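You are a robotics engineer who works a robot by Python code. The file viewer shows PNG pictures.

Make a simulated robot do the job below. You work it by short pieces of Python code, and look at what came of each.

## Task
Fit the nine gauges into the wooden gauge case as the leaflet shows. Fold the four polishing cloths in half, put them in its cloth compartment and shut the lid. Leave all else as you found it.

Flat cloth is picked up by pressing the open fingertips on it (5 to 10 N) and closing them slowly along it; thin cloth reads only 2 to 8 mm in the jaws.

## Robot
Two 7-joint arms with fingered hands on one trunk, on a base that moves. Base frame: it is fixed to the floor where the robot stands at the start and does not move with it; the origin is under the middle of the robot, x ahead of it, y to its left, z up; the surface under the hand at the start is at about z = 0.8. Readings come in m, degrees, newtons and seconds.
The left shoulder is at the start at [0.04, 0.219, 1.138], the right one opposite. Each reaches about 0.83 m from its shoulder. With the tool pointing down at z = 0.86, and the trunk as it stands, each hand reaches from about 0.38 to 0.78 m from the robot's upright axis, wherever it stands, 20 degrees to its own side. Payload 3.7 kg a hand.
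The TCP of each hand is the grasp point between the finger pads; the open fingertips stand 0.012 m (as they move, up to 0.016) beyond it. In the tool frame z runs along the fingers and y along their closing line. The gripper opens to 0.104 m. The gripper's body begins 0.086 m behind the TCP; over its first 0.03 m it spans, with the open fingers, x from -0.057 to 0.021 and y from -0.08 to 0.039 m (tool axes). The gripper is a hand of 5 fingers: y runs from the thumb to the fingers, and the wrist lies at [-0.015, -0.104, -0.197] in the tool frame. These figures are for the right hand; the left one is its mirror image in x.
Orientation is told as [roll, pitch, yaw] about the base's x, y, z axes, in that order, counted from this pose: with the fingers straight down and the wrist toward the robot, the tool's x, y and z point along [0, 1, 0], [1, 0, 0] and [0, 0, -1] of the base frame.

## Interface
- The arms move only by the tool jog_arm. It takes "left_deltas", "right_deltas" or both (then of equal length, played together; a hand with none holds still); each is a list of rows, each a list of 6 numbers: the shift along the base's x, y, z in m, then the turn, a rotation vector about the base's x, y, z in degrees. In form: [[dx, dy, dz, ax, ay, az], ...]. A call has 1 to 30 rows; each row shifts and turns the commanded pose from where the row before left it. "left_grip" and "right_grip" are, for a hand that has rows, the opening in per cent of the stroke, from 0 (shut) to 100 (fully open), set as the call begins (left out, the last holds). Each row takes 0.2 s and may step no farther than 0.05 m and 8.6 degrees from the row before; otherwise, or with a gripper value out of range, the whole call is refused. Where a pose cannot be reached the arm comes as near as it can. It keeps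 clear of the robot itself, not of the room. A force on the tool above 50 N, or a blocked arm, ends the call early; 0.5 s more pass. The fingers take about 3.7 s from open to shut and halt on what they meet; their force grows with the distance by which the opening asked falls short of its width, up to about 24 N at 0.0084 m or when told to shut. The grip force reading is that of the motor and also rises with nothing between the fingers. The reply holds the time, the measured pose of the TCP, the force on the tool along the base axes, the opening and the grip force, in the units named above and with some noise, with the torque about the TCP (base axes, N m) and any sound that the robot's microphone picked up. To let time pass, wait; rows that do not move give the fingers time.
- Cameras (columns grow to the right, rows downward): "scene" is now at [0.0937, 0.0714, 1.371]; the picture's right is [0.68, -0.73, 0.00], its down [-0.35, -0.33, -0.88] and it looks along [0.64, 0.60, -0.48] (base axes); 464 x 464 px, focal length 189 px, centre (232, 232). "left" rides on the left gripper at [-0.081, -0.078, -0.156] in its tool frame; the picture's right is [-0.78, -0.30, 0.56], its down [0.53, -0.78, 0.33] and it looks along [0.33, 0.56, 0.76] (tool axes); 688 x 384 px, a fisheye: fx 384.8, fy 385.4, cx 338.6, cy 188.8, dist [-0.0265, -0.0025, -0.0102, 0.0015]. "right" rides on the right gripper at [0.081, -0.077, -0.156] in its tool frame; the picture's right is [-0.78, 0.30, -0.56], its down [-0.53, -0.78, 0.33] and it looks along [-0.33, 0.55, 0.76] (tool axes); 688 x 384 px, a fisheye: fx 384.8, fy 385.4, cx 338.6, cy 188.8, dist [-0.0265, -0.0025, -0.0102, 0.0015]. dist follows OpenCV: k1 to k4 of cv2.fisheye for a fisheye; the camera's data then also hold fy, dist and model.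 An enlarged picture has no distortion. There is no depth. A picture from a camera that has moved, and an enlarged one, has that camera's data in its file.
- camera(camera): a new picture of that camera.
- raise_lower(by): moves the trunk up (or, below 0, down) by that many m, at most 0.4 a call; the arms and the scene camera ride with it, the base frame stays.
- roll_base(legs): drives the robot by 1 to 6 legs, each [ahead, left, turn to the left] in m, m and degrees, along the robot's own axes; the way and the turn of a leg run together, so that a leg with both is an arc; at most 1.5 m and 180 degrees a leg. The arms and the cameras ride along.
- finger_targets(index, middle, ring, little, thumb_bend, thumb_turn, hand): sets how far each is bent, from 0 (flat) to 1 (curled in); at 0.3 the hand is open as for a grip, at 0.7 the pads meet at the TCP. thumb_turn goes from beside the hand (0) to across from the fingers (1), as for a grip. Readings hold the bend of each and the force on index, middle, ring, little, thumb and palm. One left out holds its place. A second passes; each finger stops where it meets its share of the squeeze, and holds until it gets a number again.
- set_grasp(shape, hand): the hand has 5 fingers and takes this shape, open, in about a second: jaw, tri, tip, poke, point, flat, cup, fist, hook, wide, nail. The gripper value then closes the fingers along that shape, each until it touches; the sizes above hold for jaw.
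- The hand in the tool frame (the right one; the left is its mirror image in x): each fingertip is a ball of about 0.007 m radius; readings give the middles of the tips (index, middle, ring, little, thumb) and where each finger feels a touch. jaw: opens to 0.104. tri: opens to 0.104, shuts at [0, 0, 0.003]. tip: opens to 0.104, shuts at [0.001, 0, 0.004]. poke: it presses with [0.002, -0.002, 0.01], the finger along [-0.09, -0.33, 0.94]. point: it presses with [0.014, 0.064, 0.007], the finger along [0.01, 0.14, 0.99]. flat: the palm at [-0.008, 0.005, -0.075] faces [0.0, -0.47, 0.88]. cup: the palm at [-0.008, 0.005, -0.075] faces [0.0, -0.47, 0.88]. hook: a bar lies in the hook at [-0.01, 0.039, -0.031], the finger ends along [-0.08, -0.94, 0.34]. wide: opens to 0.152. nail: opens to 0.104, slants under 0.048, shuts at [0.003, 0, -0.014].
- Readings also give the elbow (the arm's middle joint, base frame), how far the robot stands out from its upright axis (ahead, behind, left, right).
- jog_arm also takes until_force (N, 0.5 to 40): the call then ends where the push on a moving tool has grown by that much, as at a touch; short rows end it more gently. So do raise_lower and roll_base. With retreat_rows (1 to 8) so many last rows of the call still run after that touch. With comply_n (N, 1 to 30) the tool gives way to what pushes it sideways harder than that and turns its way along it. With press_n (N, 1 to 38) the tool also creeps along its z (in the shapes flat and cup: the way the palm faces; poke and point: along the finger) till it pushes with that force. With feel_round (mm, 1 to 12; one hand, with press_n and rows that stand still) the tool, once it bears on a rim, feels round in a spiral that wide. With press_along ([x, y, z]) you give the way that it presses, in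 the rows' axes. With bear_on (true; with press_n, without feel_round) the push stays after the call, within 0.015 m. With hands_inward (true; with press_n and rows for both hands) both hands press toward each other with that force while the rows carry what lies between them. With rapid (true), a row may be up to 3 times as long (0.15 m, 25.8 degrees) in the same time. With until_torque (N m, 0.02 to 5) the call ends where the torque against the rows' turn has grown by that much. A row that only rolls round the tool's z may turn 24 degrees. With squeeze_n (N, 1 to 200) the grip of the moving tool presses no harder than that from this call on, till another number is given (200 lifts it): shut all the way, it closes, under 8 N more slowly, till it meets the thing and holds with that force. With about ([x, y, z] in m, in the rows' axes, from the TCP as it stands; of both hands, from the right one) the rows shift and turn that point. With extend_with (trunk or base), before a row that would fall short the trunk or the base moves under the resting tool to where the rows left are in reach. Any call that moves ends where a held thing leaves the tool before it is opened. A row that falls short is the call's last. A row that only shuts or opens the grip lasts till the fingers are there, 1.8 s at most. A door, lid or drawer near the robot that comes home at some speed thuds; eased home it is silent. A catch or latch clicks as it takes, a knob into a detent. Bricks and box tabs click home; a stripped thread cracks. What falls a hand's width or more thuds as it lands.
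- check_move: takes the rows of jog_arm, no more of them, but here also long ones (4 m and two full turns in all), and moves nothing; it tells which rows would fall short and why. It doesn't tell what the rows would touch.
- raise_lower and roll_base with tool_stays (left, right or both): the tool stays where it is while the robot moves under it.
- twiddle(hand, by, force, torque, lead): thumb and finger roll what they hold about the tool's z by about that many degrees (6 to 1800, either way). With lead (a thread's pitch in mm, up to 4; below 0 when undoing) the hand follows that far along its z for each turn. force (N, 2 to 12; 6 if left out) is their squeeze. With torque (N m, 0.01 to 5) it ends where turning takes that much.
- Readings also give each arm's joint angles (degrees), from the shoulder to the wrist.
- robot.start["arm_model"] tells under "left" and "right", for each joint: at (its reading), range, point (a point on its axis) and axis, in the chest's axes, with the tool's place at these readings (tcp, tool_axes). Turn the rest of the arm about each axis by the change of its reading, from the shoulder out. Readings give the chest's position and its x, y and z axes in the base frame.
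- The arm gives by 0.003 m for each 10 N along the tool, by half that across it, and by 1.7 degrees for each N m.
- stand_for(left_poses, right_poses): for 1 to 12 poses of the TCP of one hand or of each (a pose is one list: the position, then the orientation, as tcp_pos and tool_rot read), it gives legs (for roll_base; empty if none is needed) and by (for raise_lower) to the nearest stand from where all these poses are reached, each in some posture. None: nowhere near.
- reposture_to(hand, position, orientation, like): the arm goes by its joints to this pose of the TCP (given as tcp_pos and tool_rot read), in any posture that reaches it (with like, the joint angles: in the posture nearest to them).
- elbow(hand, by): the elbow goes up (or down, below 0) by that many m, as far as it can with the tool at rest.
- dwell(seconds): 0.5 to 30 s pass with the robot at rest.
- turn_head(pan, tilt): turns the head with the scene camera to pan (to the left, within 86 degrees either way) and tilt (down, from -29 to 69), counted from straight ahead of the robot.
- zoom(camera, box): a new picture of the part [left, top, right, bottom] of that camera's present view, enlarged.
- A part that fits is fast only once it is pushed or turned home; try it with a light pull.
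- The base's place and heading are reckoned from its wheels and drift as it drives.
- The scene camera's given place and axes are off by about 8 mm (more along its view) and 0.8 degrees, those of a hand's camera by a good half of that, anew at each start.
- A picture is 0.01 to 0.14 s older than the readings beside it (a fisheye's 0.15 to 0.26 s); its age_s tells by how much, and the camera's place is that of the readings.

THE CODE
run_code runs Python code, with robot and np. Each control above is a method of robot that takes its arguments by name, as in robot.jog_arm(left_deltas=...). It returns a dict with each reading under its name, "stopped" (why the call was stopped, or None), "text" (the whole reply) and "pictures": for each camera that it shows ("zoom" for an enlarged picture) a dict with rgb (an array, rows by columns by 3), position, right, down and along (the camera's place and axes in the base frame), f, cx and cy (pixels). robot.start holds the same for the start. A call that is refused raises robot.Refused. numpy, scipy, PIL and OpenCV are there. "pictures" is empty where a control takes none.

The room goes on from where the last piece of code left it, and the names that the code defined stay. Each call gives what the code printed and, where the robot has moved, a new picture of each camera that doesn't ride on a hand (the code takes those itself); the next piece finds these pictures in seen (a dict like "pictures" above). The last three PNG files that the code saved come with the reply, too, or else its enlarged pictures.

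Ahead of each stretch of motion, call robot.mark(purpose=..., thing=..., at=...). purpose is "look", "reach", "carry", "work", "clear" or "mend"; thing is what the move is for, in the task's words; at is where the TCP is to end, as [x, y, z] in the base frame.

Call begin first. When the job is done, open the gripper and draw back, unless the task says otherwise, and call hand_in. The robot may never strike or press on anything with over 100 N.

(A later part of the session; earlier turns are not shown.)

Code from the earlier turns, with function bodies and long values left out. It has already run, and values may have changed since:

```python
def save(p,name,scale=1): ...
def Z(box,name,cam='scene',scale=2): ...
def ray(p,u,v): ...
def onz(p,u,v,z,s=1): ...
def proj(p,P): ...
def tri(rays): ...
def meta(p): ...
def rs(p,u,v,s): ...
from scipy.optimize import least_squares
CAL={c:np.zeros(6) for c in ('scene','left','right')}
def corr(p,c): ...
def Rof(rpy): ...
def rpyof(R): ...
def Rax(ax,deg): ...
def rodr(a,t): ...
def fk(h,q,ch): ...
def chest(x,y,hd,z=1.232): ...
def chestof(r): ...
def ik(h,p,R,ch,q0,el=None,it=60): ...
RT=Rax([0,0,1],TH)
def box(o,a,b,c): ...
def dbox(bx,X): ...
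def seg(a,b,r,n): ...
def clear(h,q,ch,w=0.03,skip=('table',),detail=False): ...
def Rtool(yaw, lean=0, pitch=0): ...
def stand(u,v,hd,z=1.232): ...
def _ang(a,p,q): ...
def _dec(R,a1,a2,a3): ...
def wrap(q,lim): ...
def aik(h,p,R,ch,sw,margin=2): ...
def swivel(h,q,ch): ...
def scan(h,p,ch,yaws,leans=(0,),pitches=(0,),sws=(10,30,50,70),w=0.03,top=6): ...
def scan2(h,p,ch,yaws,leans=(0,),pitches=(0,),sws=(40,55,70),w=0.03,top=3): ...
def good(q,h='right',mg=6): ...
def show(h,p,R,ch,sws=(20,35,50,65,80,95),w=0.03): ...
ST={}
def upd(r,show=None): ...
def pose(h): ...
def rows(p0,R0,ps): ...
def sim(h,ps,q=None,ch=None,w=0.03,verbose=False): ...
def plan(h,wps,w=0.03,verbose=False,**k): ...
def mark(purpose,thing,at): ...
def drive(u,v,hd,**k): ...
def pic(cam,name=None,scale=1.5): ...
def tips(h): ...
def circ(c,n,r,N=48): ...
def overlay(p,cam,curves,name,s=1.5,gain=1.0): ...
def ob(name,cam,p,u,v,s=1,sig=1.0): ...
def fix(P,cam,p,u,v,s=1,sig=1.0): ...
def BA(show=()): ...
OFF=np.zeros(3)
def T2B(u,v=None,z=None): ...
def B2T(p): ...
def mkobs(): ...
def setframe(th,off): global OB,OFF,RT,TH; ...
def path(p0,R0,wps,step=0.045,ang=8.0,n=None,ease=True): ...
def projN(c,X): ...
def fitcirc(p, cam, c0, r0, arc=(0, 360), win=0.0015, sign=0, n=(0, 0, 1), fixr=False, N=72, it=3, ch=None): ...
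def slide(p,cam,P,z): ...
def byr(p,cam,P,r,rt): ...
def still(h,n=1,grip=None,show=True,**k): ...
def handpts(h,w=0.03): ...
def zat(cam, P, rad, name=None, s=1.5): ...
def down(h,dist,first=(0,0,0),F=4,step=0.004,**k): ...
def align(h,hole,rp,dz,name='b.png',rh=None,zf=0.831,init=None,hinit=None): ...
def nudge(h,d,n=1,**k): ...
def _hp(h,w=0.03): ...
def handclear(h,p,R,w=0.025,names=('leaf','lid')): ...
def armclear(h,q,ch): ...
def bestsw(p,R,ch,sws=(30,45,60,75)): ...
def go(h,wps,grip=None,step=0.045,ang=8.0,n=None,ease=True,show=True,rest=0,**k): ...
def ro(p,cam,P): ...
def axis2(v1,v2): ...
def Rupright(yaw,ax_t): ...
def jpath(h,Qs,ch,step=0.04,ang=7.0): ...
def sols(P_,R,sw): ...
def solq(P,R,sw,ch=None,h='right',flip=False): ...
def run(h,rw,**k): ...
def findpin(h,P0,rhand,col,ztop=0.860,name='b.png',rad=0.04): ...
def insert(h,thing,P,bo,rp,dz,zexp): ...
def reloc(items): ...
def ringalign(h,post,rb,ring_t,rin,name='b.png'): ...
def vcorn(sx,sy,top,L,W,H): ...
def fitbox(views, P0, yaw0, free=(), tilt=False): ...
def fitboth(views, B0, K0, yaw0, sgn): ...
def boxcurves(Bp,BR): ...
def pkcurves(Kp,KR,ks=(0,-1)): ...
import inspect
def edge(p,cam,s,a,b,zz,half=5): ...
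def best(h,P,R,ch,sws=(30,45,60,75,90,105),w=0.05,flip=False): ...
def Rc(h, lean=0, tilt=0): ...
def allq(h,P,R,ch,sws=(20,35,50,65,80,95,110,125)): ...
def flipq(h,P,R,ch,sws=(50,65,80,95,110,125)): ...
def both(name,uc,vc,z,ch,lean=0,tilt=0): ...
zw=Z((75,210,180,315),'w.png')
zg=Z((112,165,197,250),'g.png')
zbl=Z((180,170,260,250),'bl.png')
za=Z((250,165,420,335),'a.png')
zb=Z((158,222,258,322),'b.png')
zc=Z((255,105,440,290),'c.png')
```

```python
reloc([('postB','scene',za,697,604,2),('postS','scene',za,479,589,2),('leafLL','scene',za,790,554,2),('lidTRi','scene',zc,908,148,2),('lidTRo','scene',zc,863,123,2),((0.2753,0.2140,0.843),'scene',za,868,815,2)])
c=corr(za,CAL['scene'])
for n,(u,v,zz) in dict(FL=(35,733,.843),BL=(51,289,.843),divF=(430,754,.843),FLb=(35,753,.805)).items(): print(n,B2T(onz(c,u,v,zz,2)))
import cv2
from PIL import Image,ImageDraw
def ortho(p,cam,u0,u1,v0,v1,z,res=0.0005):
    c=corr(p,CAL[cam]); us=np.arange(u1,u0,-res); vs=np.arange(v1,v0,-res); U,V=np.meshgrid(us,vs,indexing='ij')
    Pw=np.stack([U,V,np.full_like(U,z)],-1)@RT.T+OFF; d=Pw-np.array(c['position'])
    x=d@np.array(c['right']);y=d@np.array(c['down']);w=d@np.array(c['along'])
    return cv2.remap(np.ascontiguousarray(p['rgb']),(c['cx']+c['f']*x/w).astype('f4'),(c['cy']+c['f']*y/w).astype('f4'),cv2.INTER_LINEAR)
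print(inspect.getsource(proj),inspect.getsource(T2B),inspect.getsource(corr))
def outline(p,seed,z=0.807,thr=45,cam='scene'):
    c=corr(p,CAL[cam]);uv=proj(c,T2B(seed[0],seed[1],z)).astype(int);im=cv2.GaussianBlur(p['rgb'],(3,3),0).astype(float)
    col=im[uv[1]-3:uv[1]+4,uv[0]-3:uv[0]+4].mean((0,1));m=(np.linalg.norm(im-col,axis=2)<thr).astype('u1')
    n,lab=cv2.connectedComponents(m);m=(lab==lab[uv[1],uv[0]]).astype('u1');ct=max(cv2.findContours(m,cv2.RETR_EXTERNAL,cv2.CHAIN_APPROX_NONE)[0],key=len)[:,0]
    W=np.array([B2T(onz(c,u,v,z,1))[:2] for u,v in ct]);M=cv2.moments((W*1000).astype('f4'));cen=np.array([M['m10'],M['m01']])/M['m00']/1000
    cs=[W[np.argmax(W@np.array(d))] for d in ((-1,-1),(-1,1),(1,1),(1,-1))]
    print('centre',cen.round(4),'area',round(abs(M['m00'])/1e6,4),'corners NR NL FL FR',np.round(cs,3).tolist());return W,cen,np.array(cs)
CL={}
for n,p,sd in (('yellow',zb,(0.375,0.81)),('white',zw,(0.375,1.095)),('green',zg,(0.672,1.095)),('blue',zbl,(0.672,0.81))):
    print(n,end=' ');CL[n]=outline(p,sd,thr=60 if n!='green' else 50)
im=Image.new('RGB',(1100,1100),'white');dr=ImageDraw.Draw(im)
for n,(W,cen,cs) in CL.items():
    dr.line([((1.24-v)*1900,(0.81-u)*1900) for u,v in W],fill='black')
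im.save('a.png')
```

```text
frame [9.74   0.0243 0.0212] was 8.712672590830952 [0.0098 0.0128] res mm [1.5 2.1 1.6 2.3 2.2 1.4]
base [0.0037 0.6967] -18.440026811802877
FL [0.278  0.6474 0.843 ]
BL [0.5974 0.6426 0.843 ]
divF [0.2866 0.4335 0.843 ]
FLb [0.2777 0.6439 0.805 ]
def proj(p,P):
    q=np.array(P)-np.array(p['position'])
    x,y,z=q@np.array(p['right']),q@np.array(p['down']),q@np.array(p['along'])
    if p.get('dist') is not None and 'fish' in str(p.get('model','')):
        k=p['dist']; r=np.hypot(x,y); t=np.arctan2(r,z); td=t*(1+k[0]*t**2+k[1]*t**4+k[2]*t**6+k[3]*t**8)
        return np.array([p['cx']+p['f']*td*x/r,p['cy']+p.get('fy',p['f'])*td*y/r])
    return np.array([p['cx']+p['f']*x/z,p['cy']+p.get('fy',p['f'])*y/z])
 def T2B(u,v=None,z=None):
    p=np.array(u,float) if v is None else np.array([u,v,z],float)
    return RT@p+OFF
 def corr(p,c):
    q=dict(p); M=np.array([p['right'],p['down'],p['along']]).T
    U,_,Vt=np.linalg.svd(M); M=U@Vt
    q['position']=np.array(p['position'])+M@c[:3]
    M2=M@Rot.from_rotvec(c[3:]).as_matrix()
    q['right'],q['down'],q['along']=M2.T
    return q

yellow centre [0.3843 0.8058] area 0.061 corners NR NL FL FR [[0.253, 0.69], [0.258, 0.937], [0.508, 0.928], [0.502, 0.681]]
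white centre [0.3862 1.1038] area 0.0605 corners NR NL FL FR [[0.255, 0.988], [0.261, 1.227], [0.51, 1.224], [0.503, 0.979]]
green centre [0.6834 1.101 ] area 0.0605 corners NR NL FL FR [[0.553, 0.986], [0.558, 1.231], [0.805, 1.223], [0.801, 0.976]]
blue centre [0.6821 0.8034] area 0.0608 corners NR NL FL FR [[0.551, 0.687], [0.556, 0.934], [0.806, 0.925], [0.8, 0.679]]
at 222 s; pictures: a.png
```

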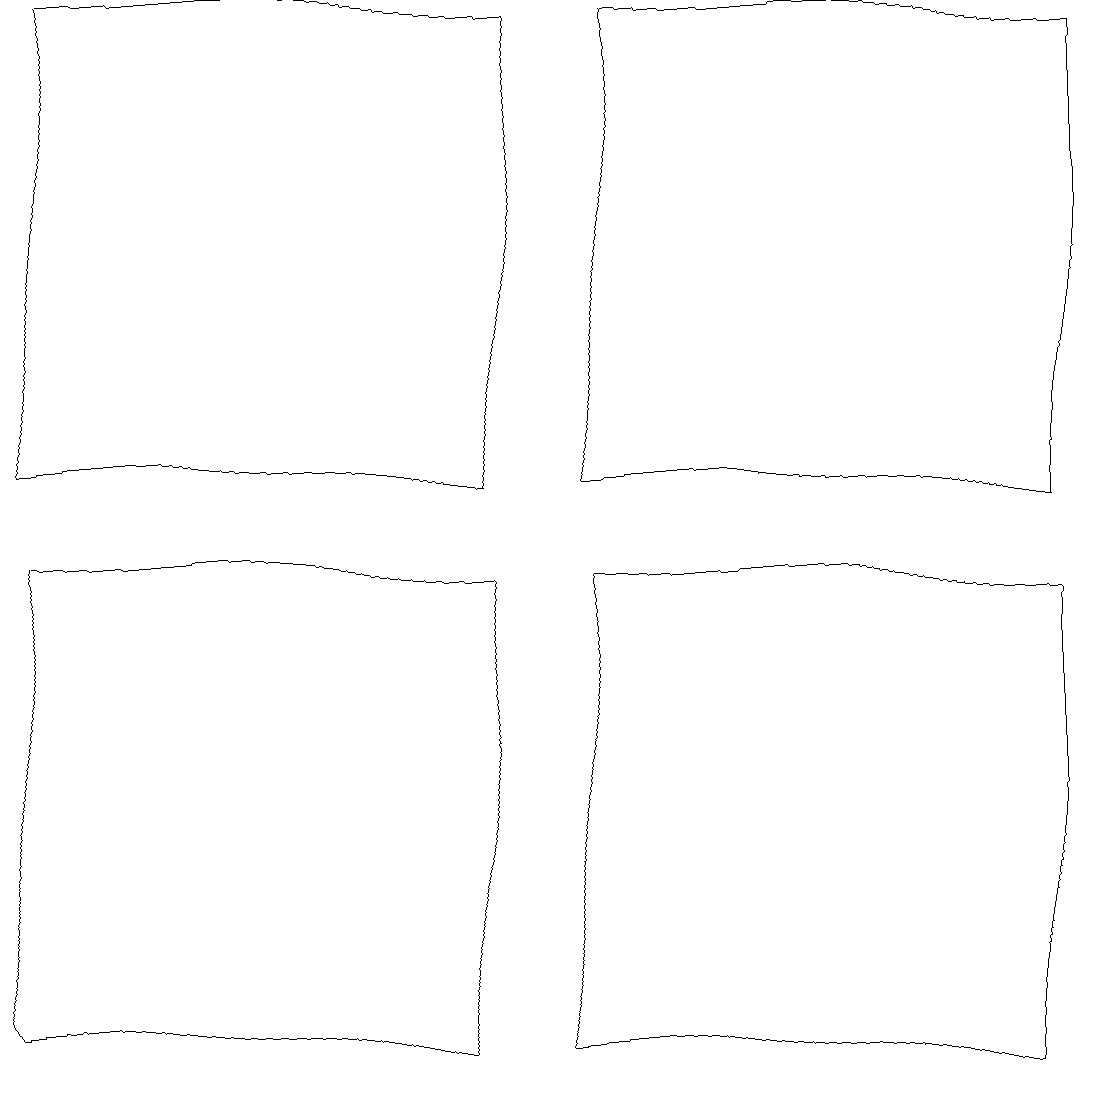

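```python
def midv(W,u,half=0.04):
    m=np.abs(W[:,0]-u)<half; vc=W[:,1].mean(); L=W[m&(W[:,1]>vc+0.08)]; Rr=W[m&(W[:,1]<vc-0.08)]
    return (np.median(L[:,1])+np.median(Rr[:,1]))/2
def pinchpts(n,d=0.078):
    W,cen,cs=CL[n]; return [np.array([cen[0]+s*d,midv(W,cen[0]+s*d,0.025)]) for s in (-1,1)]
for n in CL: print(n,pinchpts(n))
def rows2(wr,wl,step=0.045,ang=8.0,ease=True,n=None):
    pr,Rr=pose('right');pl,Rl=pose('left')
    N=n or max(len(path(pr,Rr,wr,step,ang,None,ease)),len(path(pl,Rl,wl,step,ang,None,ease)))
    a=path(pr,Rr,wr,step,ang,N,ease);b=path(pl,Rl,wl,step,ang,N,ease)
    return rows(pr,Rr,a),rows(pl,Rl,b),a,b
def plan2(wr,wl,verbose=False,**k):
    ra,rb,a,b=rows2(wr,wl,**k);sim('right',a,w=0.05,verbose=verbose);sim('left',b,w=0.05,verbose=verbose)
    print(robot.check_move(right_deltas=ra[:30],left_deltas=rb[:30])['text'].split('time_s')[0])
def jog2(ra,rb,grip=None,show=True,**k):
    a=dict(right_deltas=ra,left_deltas=rb)
    if grip is not None: a.update(right_grip=float(grip),left_grip=float(grip))
    return upd(robot.jog_arm(**a,**k),'rl' if show else None)
def go2(wr,wl,grip=None,rest=0,step=0.045,ang=8.0,ease=True,n=None,**k):
    ra,rb,a,b=rows2(wr,wl,step,ang,ease,n); return jog2(ra+[[0.]*6]*rest,rb+[[0.]*6]*rest,grip,**k)
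pr,pl=pinchpts('yellow')
ch=chestof(ST);q0=np.array(ST['right_joint angles'])
Pr=T2B(pr[0],pr[1]-0.03,1.04);qt=solq(Pr,Rc('right'),95,flip=True);print(q0,qt)
X=np.array([fk('right',q0+(qt-q0)*s,ch)[0] for s in np.linspace(0,1,11)]);a,b=X[0],X[-1];n=(b-a)/np.linalg.norm(b-a);print(np.linalg.norm(np.cross(X-a,n),axis=1).max());print(np.array([B2T(x) for x in X]))
print(rpyof(Rc('right')),B2T(pose('left')[0]))
ch2=(ch[0]-[0,0,0.12],ch[1]);p0,R0=pose('left');p0=p0-[0,0,0.12]
ps=path(p0,R0,[(T2B(pl[0],pl[1]+0.01,0.90),Rc('left')),(T2B(pl[0],pl[1],0.84),Rc('left'))]);sim('left',ps,ch=ch2,verbose=True)
```

```text
yellow [array([0.3063, 0.8103]), array([0.4623, 0.8024])]
white [array([0.3082, 1.1084]), array([0.4642, 1.1005])]
green [array([0.6054, 1.1056]), array([0.7614, 1.0978])]
blue [array([0.6041, 0.8082]), array([0.7601, 0.8   ])]
[ 85.2  21.4 -99.  100.7 -56.9  73.7  78.6] [ 86.349    0.9745 -86.6247 104.3153  91.1325 -57.3184  -6.4857]
0.13863863323928427
[[0.2934 0.6005 0.9613]
 [0.292  0.6813 1.0065]
 [0.3047 0.7444 1.0613]
 [0.331  0.7876 1.1123]
 [0.3657 0.813  1.1477]
 [0.4    0.8247 1.1608]
 [0.4235 0.8274 1.1509]
 [0.4278 0.8241 1.1235]
 [0.4081 0.816  1.0885]
 [0.3654 0.8021 1.0573]
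 [0.3064 0.7804 1.0399]]
[ 0.    0.   99.74] [0.4312 0.9853 1.2484]
0 [0.4345 0.9704 1.123 ] [ 53. 108. -17. 121. 107. -80.  20.] 102 0.275 table/arm 0.0
1 [0.44   0.9448 1.1098] [ 49. 103. -14. 121. 107. -79.  17.] 104 0.275 table/arm 0.0001
2 [0.445  0.9213 1.0927] [ 46.  97. -12. 122. 105. -79.  14.] 106 0.275 table/arm 0.0002
3 [0.4495 0.8999 1.0721] [ 44.  90. -11. 122. 103. -81.   9.] 109 0.267 table/arm 0.0
4 [0.4533 0.8806 1.0484] [ 43.  85. -12. 122. 101. -80.   4.] 111 0.246 table/arm 0.0001
5 [0.4565 0.8632 1.0222] [ 41.  80. -15. 122. 100. -80.  -3.] 111 0.226 table/arm 0.0
6 [0.459  0.8477 0.9938] [ 39.  76. -17. 121.  99. -79. -10.] 112 0.206 table/arm 0.0
7 [0.4608 0.8341 0.9637] [ 38.  72. -20. 119.  98. -78. -18.] 113 0.186 table/arm 0.0
8 [0.462  0.8224 0.9323] [ 36.  68. -22. 116.  97. -78. -27.] 113 0.166 table/arm 0.0
9 [0.4623 0.8125 0.9001] [ 35.  64. -25. 113.  97. -79. -36.] 114 0.147 table/arm 0.0
10 [0.4623 0.8048 0.8588] [ 31.  62. -27. 112.  93. -75. -39.] 112 0.132 table/arm 0.0
11 [0.4623 0.8024 0.84  ] [ 29.  62. -28. 111.  91. -73. -40.] 112 0.125 table/arm 0.0
sim worst (np.float64(0.125), 'table/arm', 11) err 0.0002 end q [ 29.  62. -28. 111.  91. -73. -40.] sw 112 rows 12
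at 222 s; pictures: none, as the robot has not moved
```

```python
mark('reach','yellow polishing cloth',T2B(pr[0],pr[1],0.82))
r=upd(robot.reposture_to(hand='right',position=[float(x) for x in Pr],orientation=[float(x) for x in rpyof(Rc('right'))],like=[float(x) for x in qt]),'r')
r=upd(robot.set_grasp(shape='tri',hand='left'))
r=upd(robot.raise_lower(by=-0.12),'rl')
print(ST['chest position'])
wr=[(T2B(pr[0],pr[1]-0.006,0.87),Rc('right')),(T2B(pr[0],pr[1],0.835),Rc('right'))]
wl=[(T2B(pl[0],pl[1]+0.012,0.90),Rc('left')),(T2B(pl[0],pl[1],0.835),Rc('left'))]
plan2(wr,wl)
```

```text
right T [0.3064 0.7802 1.0442] rot [-0.1, 0.1, 99.6] F [0.3, -0.2, 0.0] w 0.0584 gf 0.1 ff [0.1, 0.0, 0.0, 0.0, 0.0, 0.0] q [85.4, 1.4, -84.8, 105.1, 90.2, -59.2, -6.0] sw 97
right T [0.306 0.78  0.926] rot [-0.2, 0.1, 99.6] F [-0.2, -0.3, 0.0] w 0.0584 gf 0.0 ff [0.1, 0.0, 0.1, 0.1, 0.1, 0.0] q [85.4, 1.4, -84.5, 105.0, 90.3, -59.5, -6.0] sw 97
left T [0.4308 0.9858 1.1292] rot [0.2, -0.2, -8.8] F [0.3, -0.1, 0.0] w 0.102 gf 0.0 ff [0.1, 0.0, 0.0, 0.1, 0.1, 0.0] q [53.4, 110.8, -16.9, 120.1, 107.2, -80.4, 22.5] sw 102
[-0.0929, 0.7094, 1.1162]
sim worst (np.float64(0.182), 'table/arm', 11) err 0.0001 end q [ 77.  -4. -94.  98.  81. -52.  -8.] sw 98 rows 12
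sim worst (np.float64(0.125), 'table/arm', 11) err 0.0002 end q [ 29.  62. -30. 111.  91. -72. -40.] sw 111 rows 12
every row is in reach
left fingertips at the last pose, as now bent (base frame): [[0.344, 0.831, 0.833], [0.362, 0.833, 0.832], [0.366, 0.902, 0.891], [0.377, 0.903, 0.898], [0.333, 0.948, 0.834]]
right fingertips at the last pose, as now bent (base frame): [[0.175, 0.906, 0.83], [0.192, 0.909, 0.83], [0.215, 0.869, 0.89], [0.227, 0.87, 0.896], [0.196, 0.835, 0.831]]
at 229 s; pictures: scene
```

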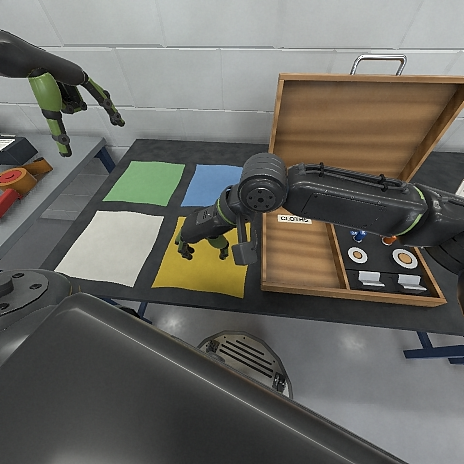

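```python
go2(wr,wl,grip=52,rest=1)
pR=pic('right','a.png',1.5);pL=pic('left','b.png',1.5);zs=Z((130,180,290,340),'c.png')
print(ST['right_fingertips'],ST['left_fingertips'])
```

```text
right T [0.3063 0.8104 0.8348] rot [0.1, 0.1, 100.0] F [-0.3, 0.2, 0.5] w 0.0531 gf 0.1 ff [0.1, 0.0, 0.1, 0.0, 0.0, 0.0] q [76.2, -3.7, -93.4, 98.5, 80.7, -53.0, -7.9] sw 98
left T [0.4612 0.8021 0.8362] rot [-0.2, -0.1, -80.3] F [0.0, -0.7, 0.8] w 0.0535 gf 0.1 ff [0.0, 0.0, 0.0, 0.0, 0.1, 0.1] q [28.9, 61.6, -29.1, 111.5, 90.8, -72.1, -39.5] sw 112
>> None ["left joints allow a turn about the tool's z of: [160.0, -100.0]", "right joints allow a turn about the tool's z of: [90.0, -60.0]"]
[[0.0087, 0.0338, 0.0034], [-0.0093, 0.0335, 0.004], [-0.0246, -0.0066, -0.0552], [-0.0357, -0.0074, -0.0611], [0.0006, -0.034, 0.0034]] [[-0.0077, 0.0336, 0.0041], [0.0092, 0.0346, 0.0035], [0.0248, -0.007, -0.0551], [0.0377, -0.0092, -0.0621], [0.0001, -0.0348, 0.0029]]
at 233 s; pictures: scene, a.png, b.png, c.png
```

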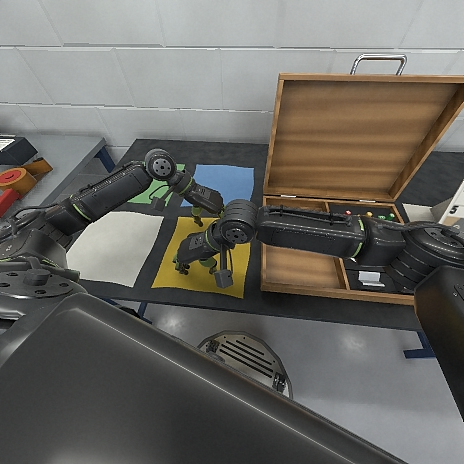

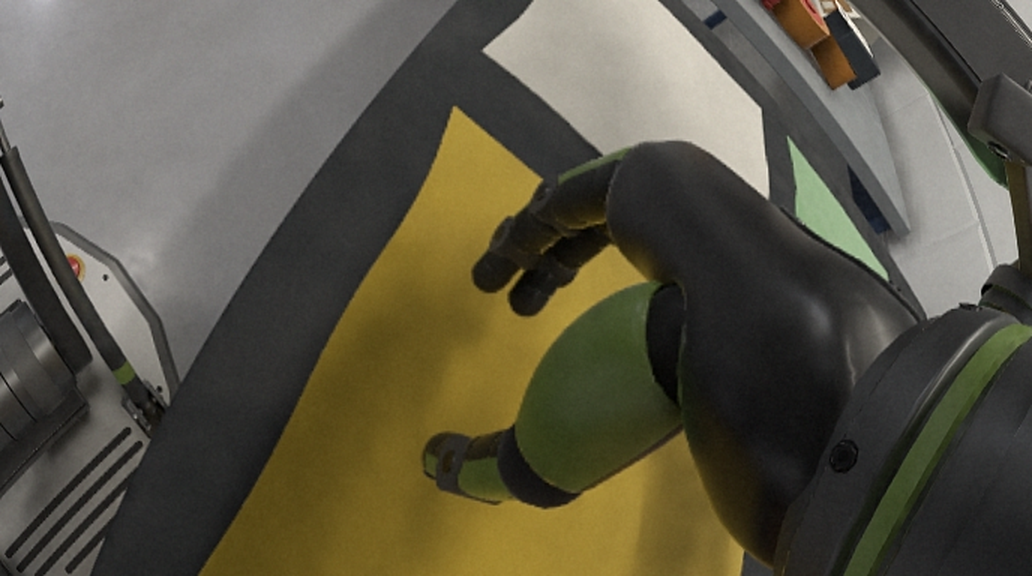

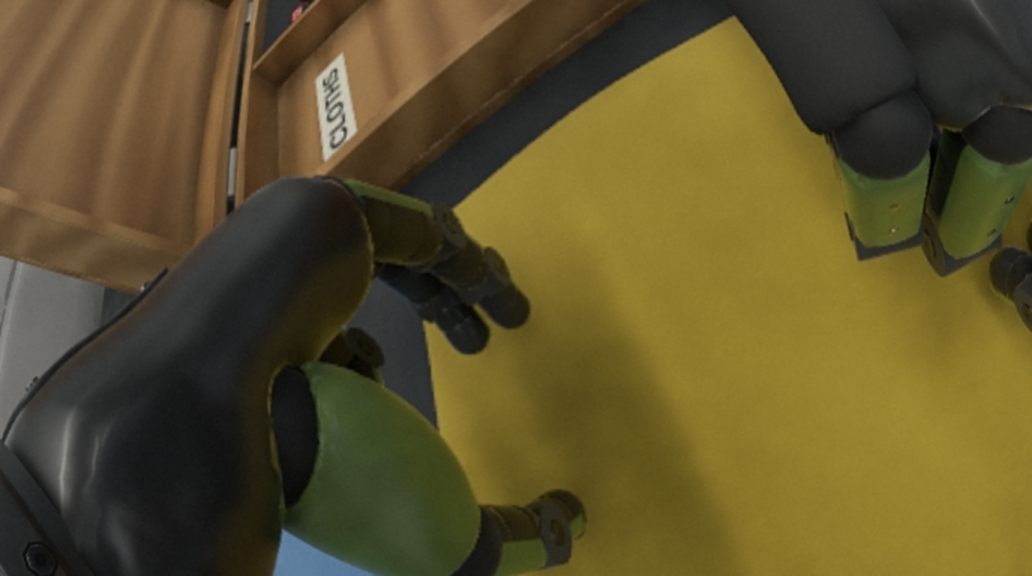

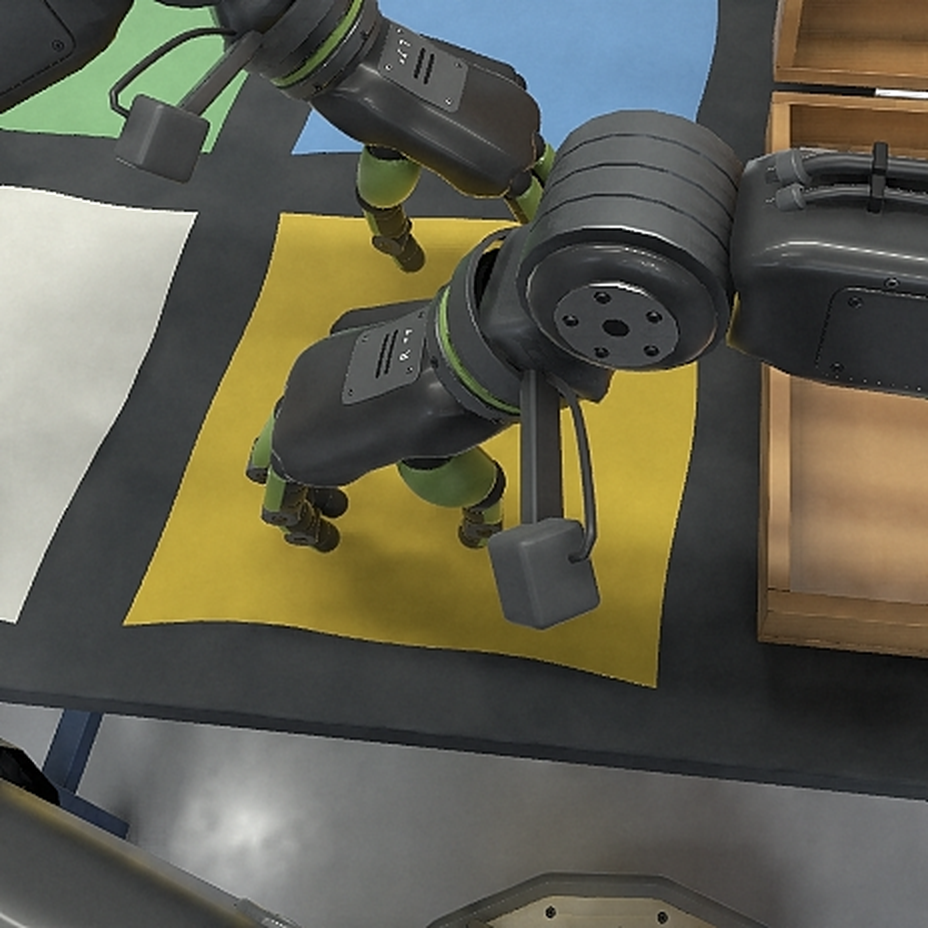

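```python
c=corr(zs,CAL['scene'])
tr=tips('right');tl=tips('left')
for n,T,(u,v) in (('r idx',tr[0],(323,538)),('r mid',tr[1],(332,501)),('r th',tr[4],(474,534)),('l th',tl[4],(411,259))):
    print(n,B2T(T),B2T(onz(c,u,v,T[2],2))-B2T(T))
print([B2T(onz(c,u,v,0.807,2)) for u,v in ((657,688),(123,625),(280,213))],CL['yellow'][2])
c=corr(pR,CAL['right'])
def rsf(c,u,v,s):
    r=least_squares(lambda x:(proj(c,[x[0],x[1],0.807])+.5)*s-.5-[u,v],pose('right')[0][:2]);return B2T([*r.x,0.807])
print('right cam NL',rsf(c,455,106,1.5),'white NR',rsf(c,483,50,1.5))
```

```text
r idx [0.2975 0.8442 0.8314] [0.001  0.0027 0.    ]
r mid [0.3155 0.844  0.8307] [0.0019 0.0033 0.    ]
r th [0.3059 0.7764 0.8315] [0.0008 0.0013 0.    ]
l th [0.4613 0.8369 0.8332] [-0.0003 -0.0001  0.    ]
[array([0.2519, 0.6888, 0.807 ]), array([0.2576, 0.937 , 0.807 ]), array([0.5078, 0.9289, 0.807 ])] [[0.2527 0.6897]
 [0.2581 0.9367]
 [0.5079 0.9278]
 [0.5023 0.6814]]
right cam NL [0.2584 0.9328 0.807 ] white NR [0.2546 0.9834 0.807 ]
at 233 s; pictures: none, as the robot has not moved
```

```python
mark('work','yellow polishing cloth: pinch on its middle line',T2B(pr[0],pr[1],0.818))
dr_=RT@np.array([0,-0.0028,0]);dl_=RT@np.array([0.001,0,0])
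ra=[[float(dr_[0]),float(dr_[1]),-0.006,0,0,0]]+[[0.]*6]*6; rb=[[float(dl_[0]),float(dl_[1]),-0.007,0,0,0]]+[[0.]*6]*6
r=jog2(ra,rb,press_n=7)
print(ST['right_touch'],ST['left_touch'] if 'left_touch' in ST else None)
zs=Z((150,200,270,320),'c.png')
```

```text
right T [0.3067 0.8088 0.8131] rot [0.0, 0.0, 100.0] F [1.0, -1.3, 9.0] w 0.0531 gf 0.0 ff [0.0, 0.1, 0.0, 0.0, 0.0, 0.0] q [73.8, -3.3, -95.2, 97.4, 78.7, -51.3, -9.1] sw 99
left T [0.4627 0.8019 0.8164] rot [-0.1, 0.0, -80.4] F [-0.5, -0.7, 0.9] w 0.0535 gf 0.0 ff [0.0, 0.1, 0.0, 0.0, 0.1, 0.1] q [27.0, 60.7, -30.0, 110.0, 89.4, -70.3, -41.6] sw 111
>> None ["left joints allow a turn about the tool's z of: [160.0, -100.0]", "right joints allow a turn about the tool's z of: [90.0, -60.0]"]
[[0.0064, 0.0316, 0.008], [-0.0132, 0.0312, 0.0081], None, None, None] None
at 234 s; pictures: scene, c.png
```

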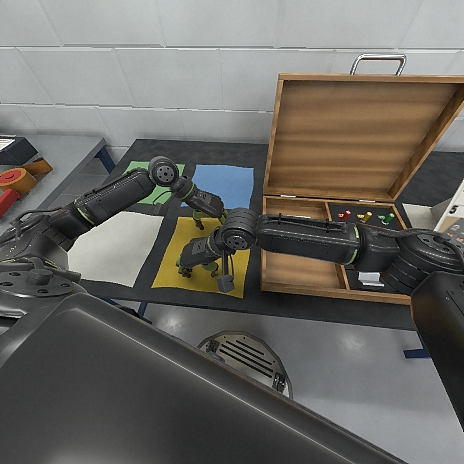

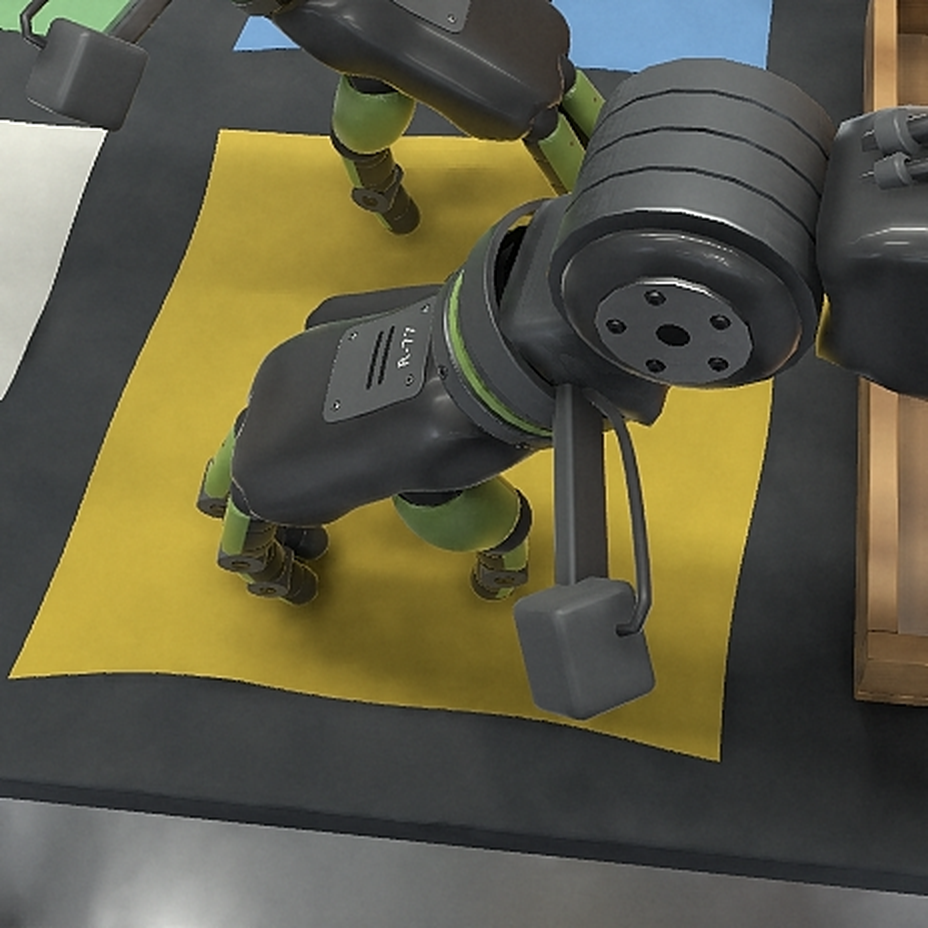

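```python
print({k:ST[k] for k in ST if 'torque' in k or 'touch' in k or 'mean' in k or 'fingertips' in k})
for h in ('right','left'):
    print(h,RT.T@np.array(ST[h+'_torque']),RT.T@np.array(ST[h+'_wrist_force']),[B2T(t) for t in np.array(tips(h))[[0,1,4]]])
```

```text
{'left_torque': [0.22, -0.08, 0.1], 'left_fingertips': [[-0.0077, 0.0336, 0.0041], [0.0092, 0.0346, 0.0035], [0.0248, -0.007, -0.0551], [0.0377, -0.0092, -0.0621], [0.0001, -0.0348, 0.0029]], 'right_torque': [-0.05, 0.0, 0.0], 'right_fingertips': [[0.0077, 0.0333, 0.0045], [-0.0097, 0.0334, 0.0045], [-0.0246, -0.0066, -0.0552], [-0.0357, -0.0074, -0.0611], [0.0001, -0.0357, 0.0036]], 'left_mean force': [-0.07, -0.6, 0.91], 'right_mean force': [0.3, -0.41, 2.58], 'right_touch': [[0.0064, 0.0316, 0.008], [-0.0132, 0.0312, 0.0081], None, None, None]}
right [-0.0493  0.0085  0.    ] [ 0.7657 -1.4504  9.    ] [array([0.2988, 0.842 , 0.8086]), array([0.3162, 0.8422, 0.8086]), array([0.3067, 0.7731, 0.8095])]
left [ 0.2033 -0.1161  0.1   ] [-0.6112 -0.6053  0.9   ] [array([0.455 , 0.7683, 0.8123]), array([0.4719, 0.7672, 0.8129]), array([0.4629, 0.8367, 0.8135])]
at 234 s; pictures: none, as the robot has not moved
```

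```python
Z6=[0.]*6
r=jog2([Z6]*4,[Z6]*4,press_n=7)
print(ST['right_torque'],ST['left_torque'],ST.get('right_touch'),ST.get('left_touch'))
if ST['left_wrist_force'][2]>4 and ST['right_wrist_force'][2]>4:
    r=jog2([Z6]*11,[Z6]*11,grip=0,press_n=7)
    print(ST['right_fingertips'],ST['left_fingertips'])
pR=pic('right','a.png',1.5);pL=pic('left','b.png',1.5);zs=Z((150,200,270,320),'c.png')
```

```text
right T [0.3066 0.8086 0.8131] rot [0.1, -0.3, 99.9] F [1.5, -0.8, 6.6] w 0.0528 gf 0.0 ff [0.1, 0.1, 0.0, 0.1, 0.0, 0.1] q [73.7, -3.1, -95.1, 97.4, 78.9, -51.1, -9.3] sw 99
left T [0.463  0.8012 0.8107] rot [-0.1, -0.2, -80.4] F [-1.1, 0.1, 5.5] w 0.0535 gf 0.0 ff [0.0, 0.0, 0.0, 0.0, 0.0, 0.0] q [26.5, 60.3, -30.2, 109.4, 89.1, -69.7, -42.2] sw 111
>> None ["left joints allow a turn about the tool's z of: [160.0, -100.0]", "right joints allow a turn about the tool's z of: [90.0, -60.0]"]
[0.21, -0.07, -0.06] [0.16, -0.02, 0.07] [[0.0064, 0.0316, 0.008], [-0.0132, 0.0312, 0.0081], None, None, None] None
right T [0.3063 0.8092 0.8132] rot [0.4, -0.2, 100.0] F [0.0, 0.6, 7.4] w 0.005 gf 0.1 ff [0.1, 0.0, 0.0, 0.0, 0.0, 0.0] q [73.6, -3.3, -95.0, 97.2, 79.3, -51.3, -9.6] sw 99
left T [0.462  0.8009 0.8109] rot [-0.2, -0.4, -80.3] F [0.2, -1.7, 4.3] w 0.0122 gf 24.2 ff [0.1, 0.1, 0.0, 0.0, 0.1, 0.0] q [26.3, 60.4, -30.1, 109.6, 89.3, -69.5, -42.2] sw 111
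>> stopped in row 10 (right hand): the held thing left the tool; the commanded pose is now the measured one ["left joints allow a turn about the tool's z of: [160.0, -100.0]", "right joints allow a turn about the tool's z of: [90.0, -60.0]", 'stopped in row 10 (right hand): the held thing left the tool; the commanded pose is now the measured one']
[[0.0078, 0.0037, 0.0043], [-0.0085, 0.0125, 0.0044], [-0.0253, -0.007, -0.0558], [-0.0366, -0.0083, -0.0626], [0.0, -0.0111, 0.0033]] [[-0.0087, 0.0138, 0.0031], [0.0109, 0.0068, 0.0029], [0.0247, -0.0061, -0.0635], [0.0361, -0.0076, -0.0689], [-0.0023, -0.0009, -0.0014]]
at 239 s; pictures: scene, a.png, b.png, c.png
```

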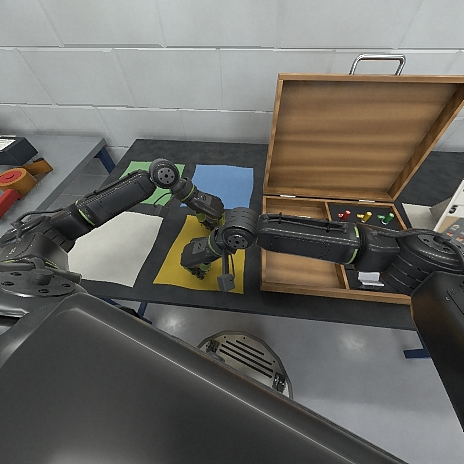

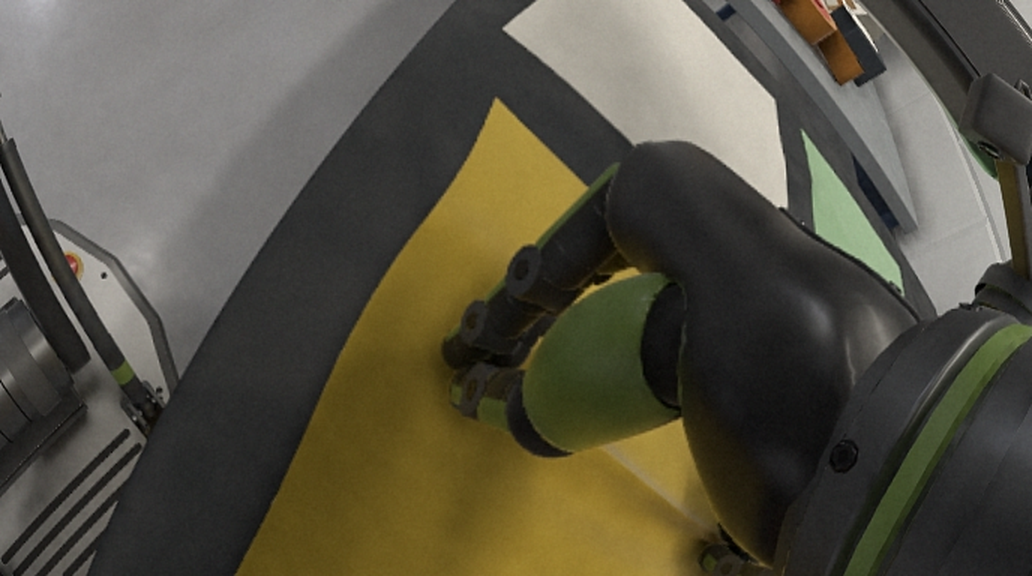

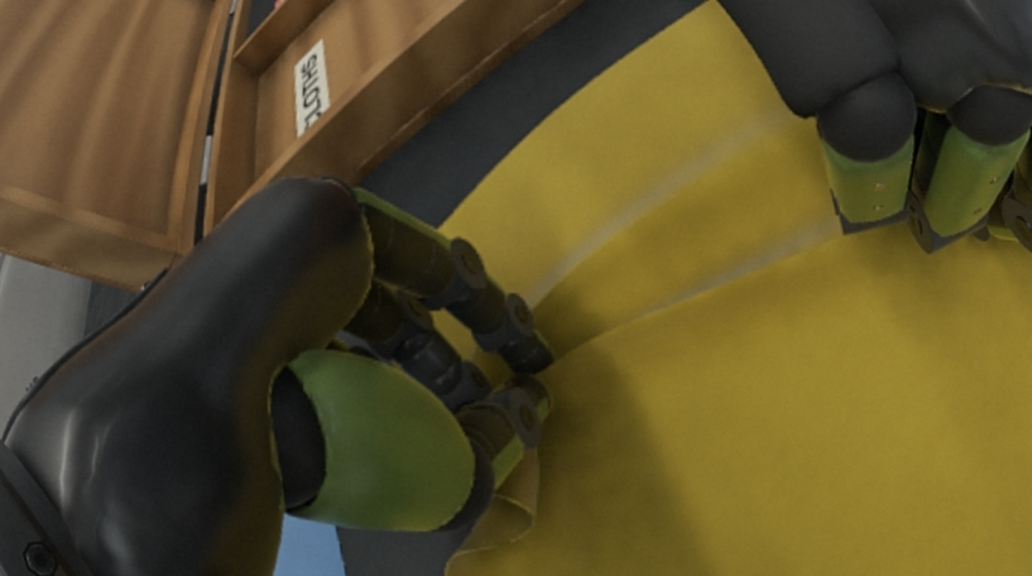

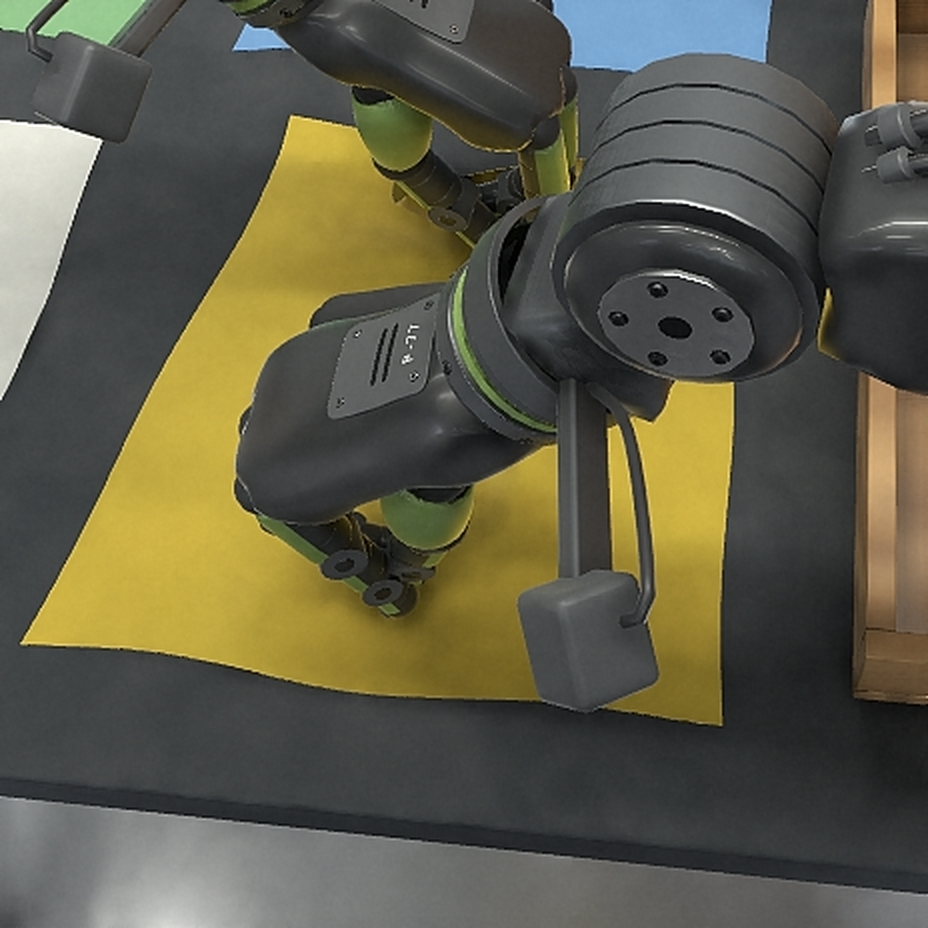

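```python
print(r['text'])
zR=zat('right',pose('right')[0],0.08,'a.png',1.5); zL=zat('left',pose('left')[0],0.08,'b.png',1.5); zs=Z((180,205,230,255),'c.png')
```

```text
time_s: 238.0
left_tcp_pos: [0.3441, 0.8887, 0.8109]
left_tool_rot: [-0.2, -0.4, -80.3]
left_wrist_force: [0.2, -1.7, 4.3]
left_mean force: [-0.12, -1.45, 6.18]
left_torque: [0.19, 0.03, 0.04]
left_width: 0.0122
left_grasp_force: 24.2
left_shape: tri
left_bend: [0.65, 0.71, 1.0, 1.0, 0.67, 1.0]
left_finger forces: [0.1, 0.1, 0.0, 0.0, 0.1, 0.0]
left_fingertips: [[-0.0087, 0.0138, 0.0031], [0.0109, 0.0068, 0.0029], [0.0247, -0.0061, -0.0635], [0.0361, -0.0076, -0.0689], [-0.0023, -0.0009, -0.0014]]
left_joint angles: [26.3, 60.4, -30.1, 109.6, 89.3, -69.5, -42.2]
left_elbow: [0.1091, 1.171, 0.9761]
right_tcp_pos: [0.1893, 0.8706, 0.8132]
right_tool_rot: [0.4, -0.2, 100.0]
right_wrist_force: [0.0, 0.6, 7.4]
right_mean force: [0.26, 0.52, 6.02]
right_torque: [0.07, -0.04, 0.0]
right_width: 0.005
right_grasp_force: 0.1
right_shape: tri
right_bend: [0.71, 0.67, 0.95, 0.96, 0.67, 1.0]
right_finger forces: [0.1, 0.0, 0.0, 0.0, 0.0, 0.0]
right_fingertips: [[0.0078, 0.0037, 0.0043], [-0.0085, 0.0125, 0.0044], [-0.0253, -0.007, -0.0558], [-0.0366, -0.0083, -0.0626], [0.0, -0.0111, 0.0033]]
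right_joint angles: [73.6, -3.3, -95.0, 97.2, 79.3, -51.3, -9.6]
right_elbow: [0.2159, 0.4749, 1.0261]
left joints allow a turn about the tool's z of: [160.0, -100.0]
right joints allow a turn about the tool's z of: [90.0, -60.0]
trunk travel left (down, up): [-0.354, 0.118]
robot x, y, heading: [-0.0899, 0.7085, -8.7]
stands out: [0.47, 0.37, 0.57, 0.27]
chest position: [-0.0926, 0.7083, 1.1159]
chest axes: [[0.9881, -0.154, -0.0007], [0.154, 0.9881, -0.0017], [0.001, 0.0016, 1.0]]
head pan, tilt: [23.9, 55.1]
stopped in row 10 (right hand): the held thing left the tool; the commanded pose is now the measured one
at 239 s; pictures: a.png, b.png, c.png
```

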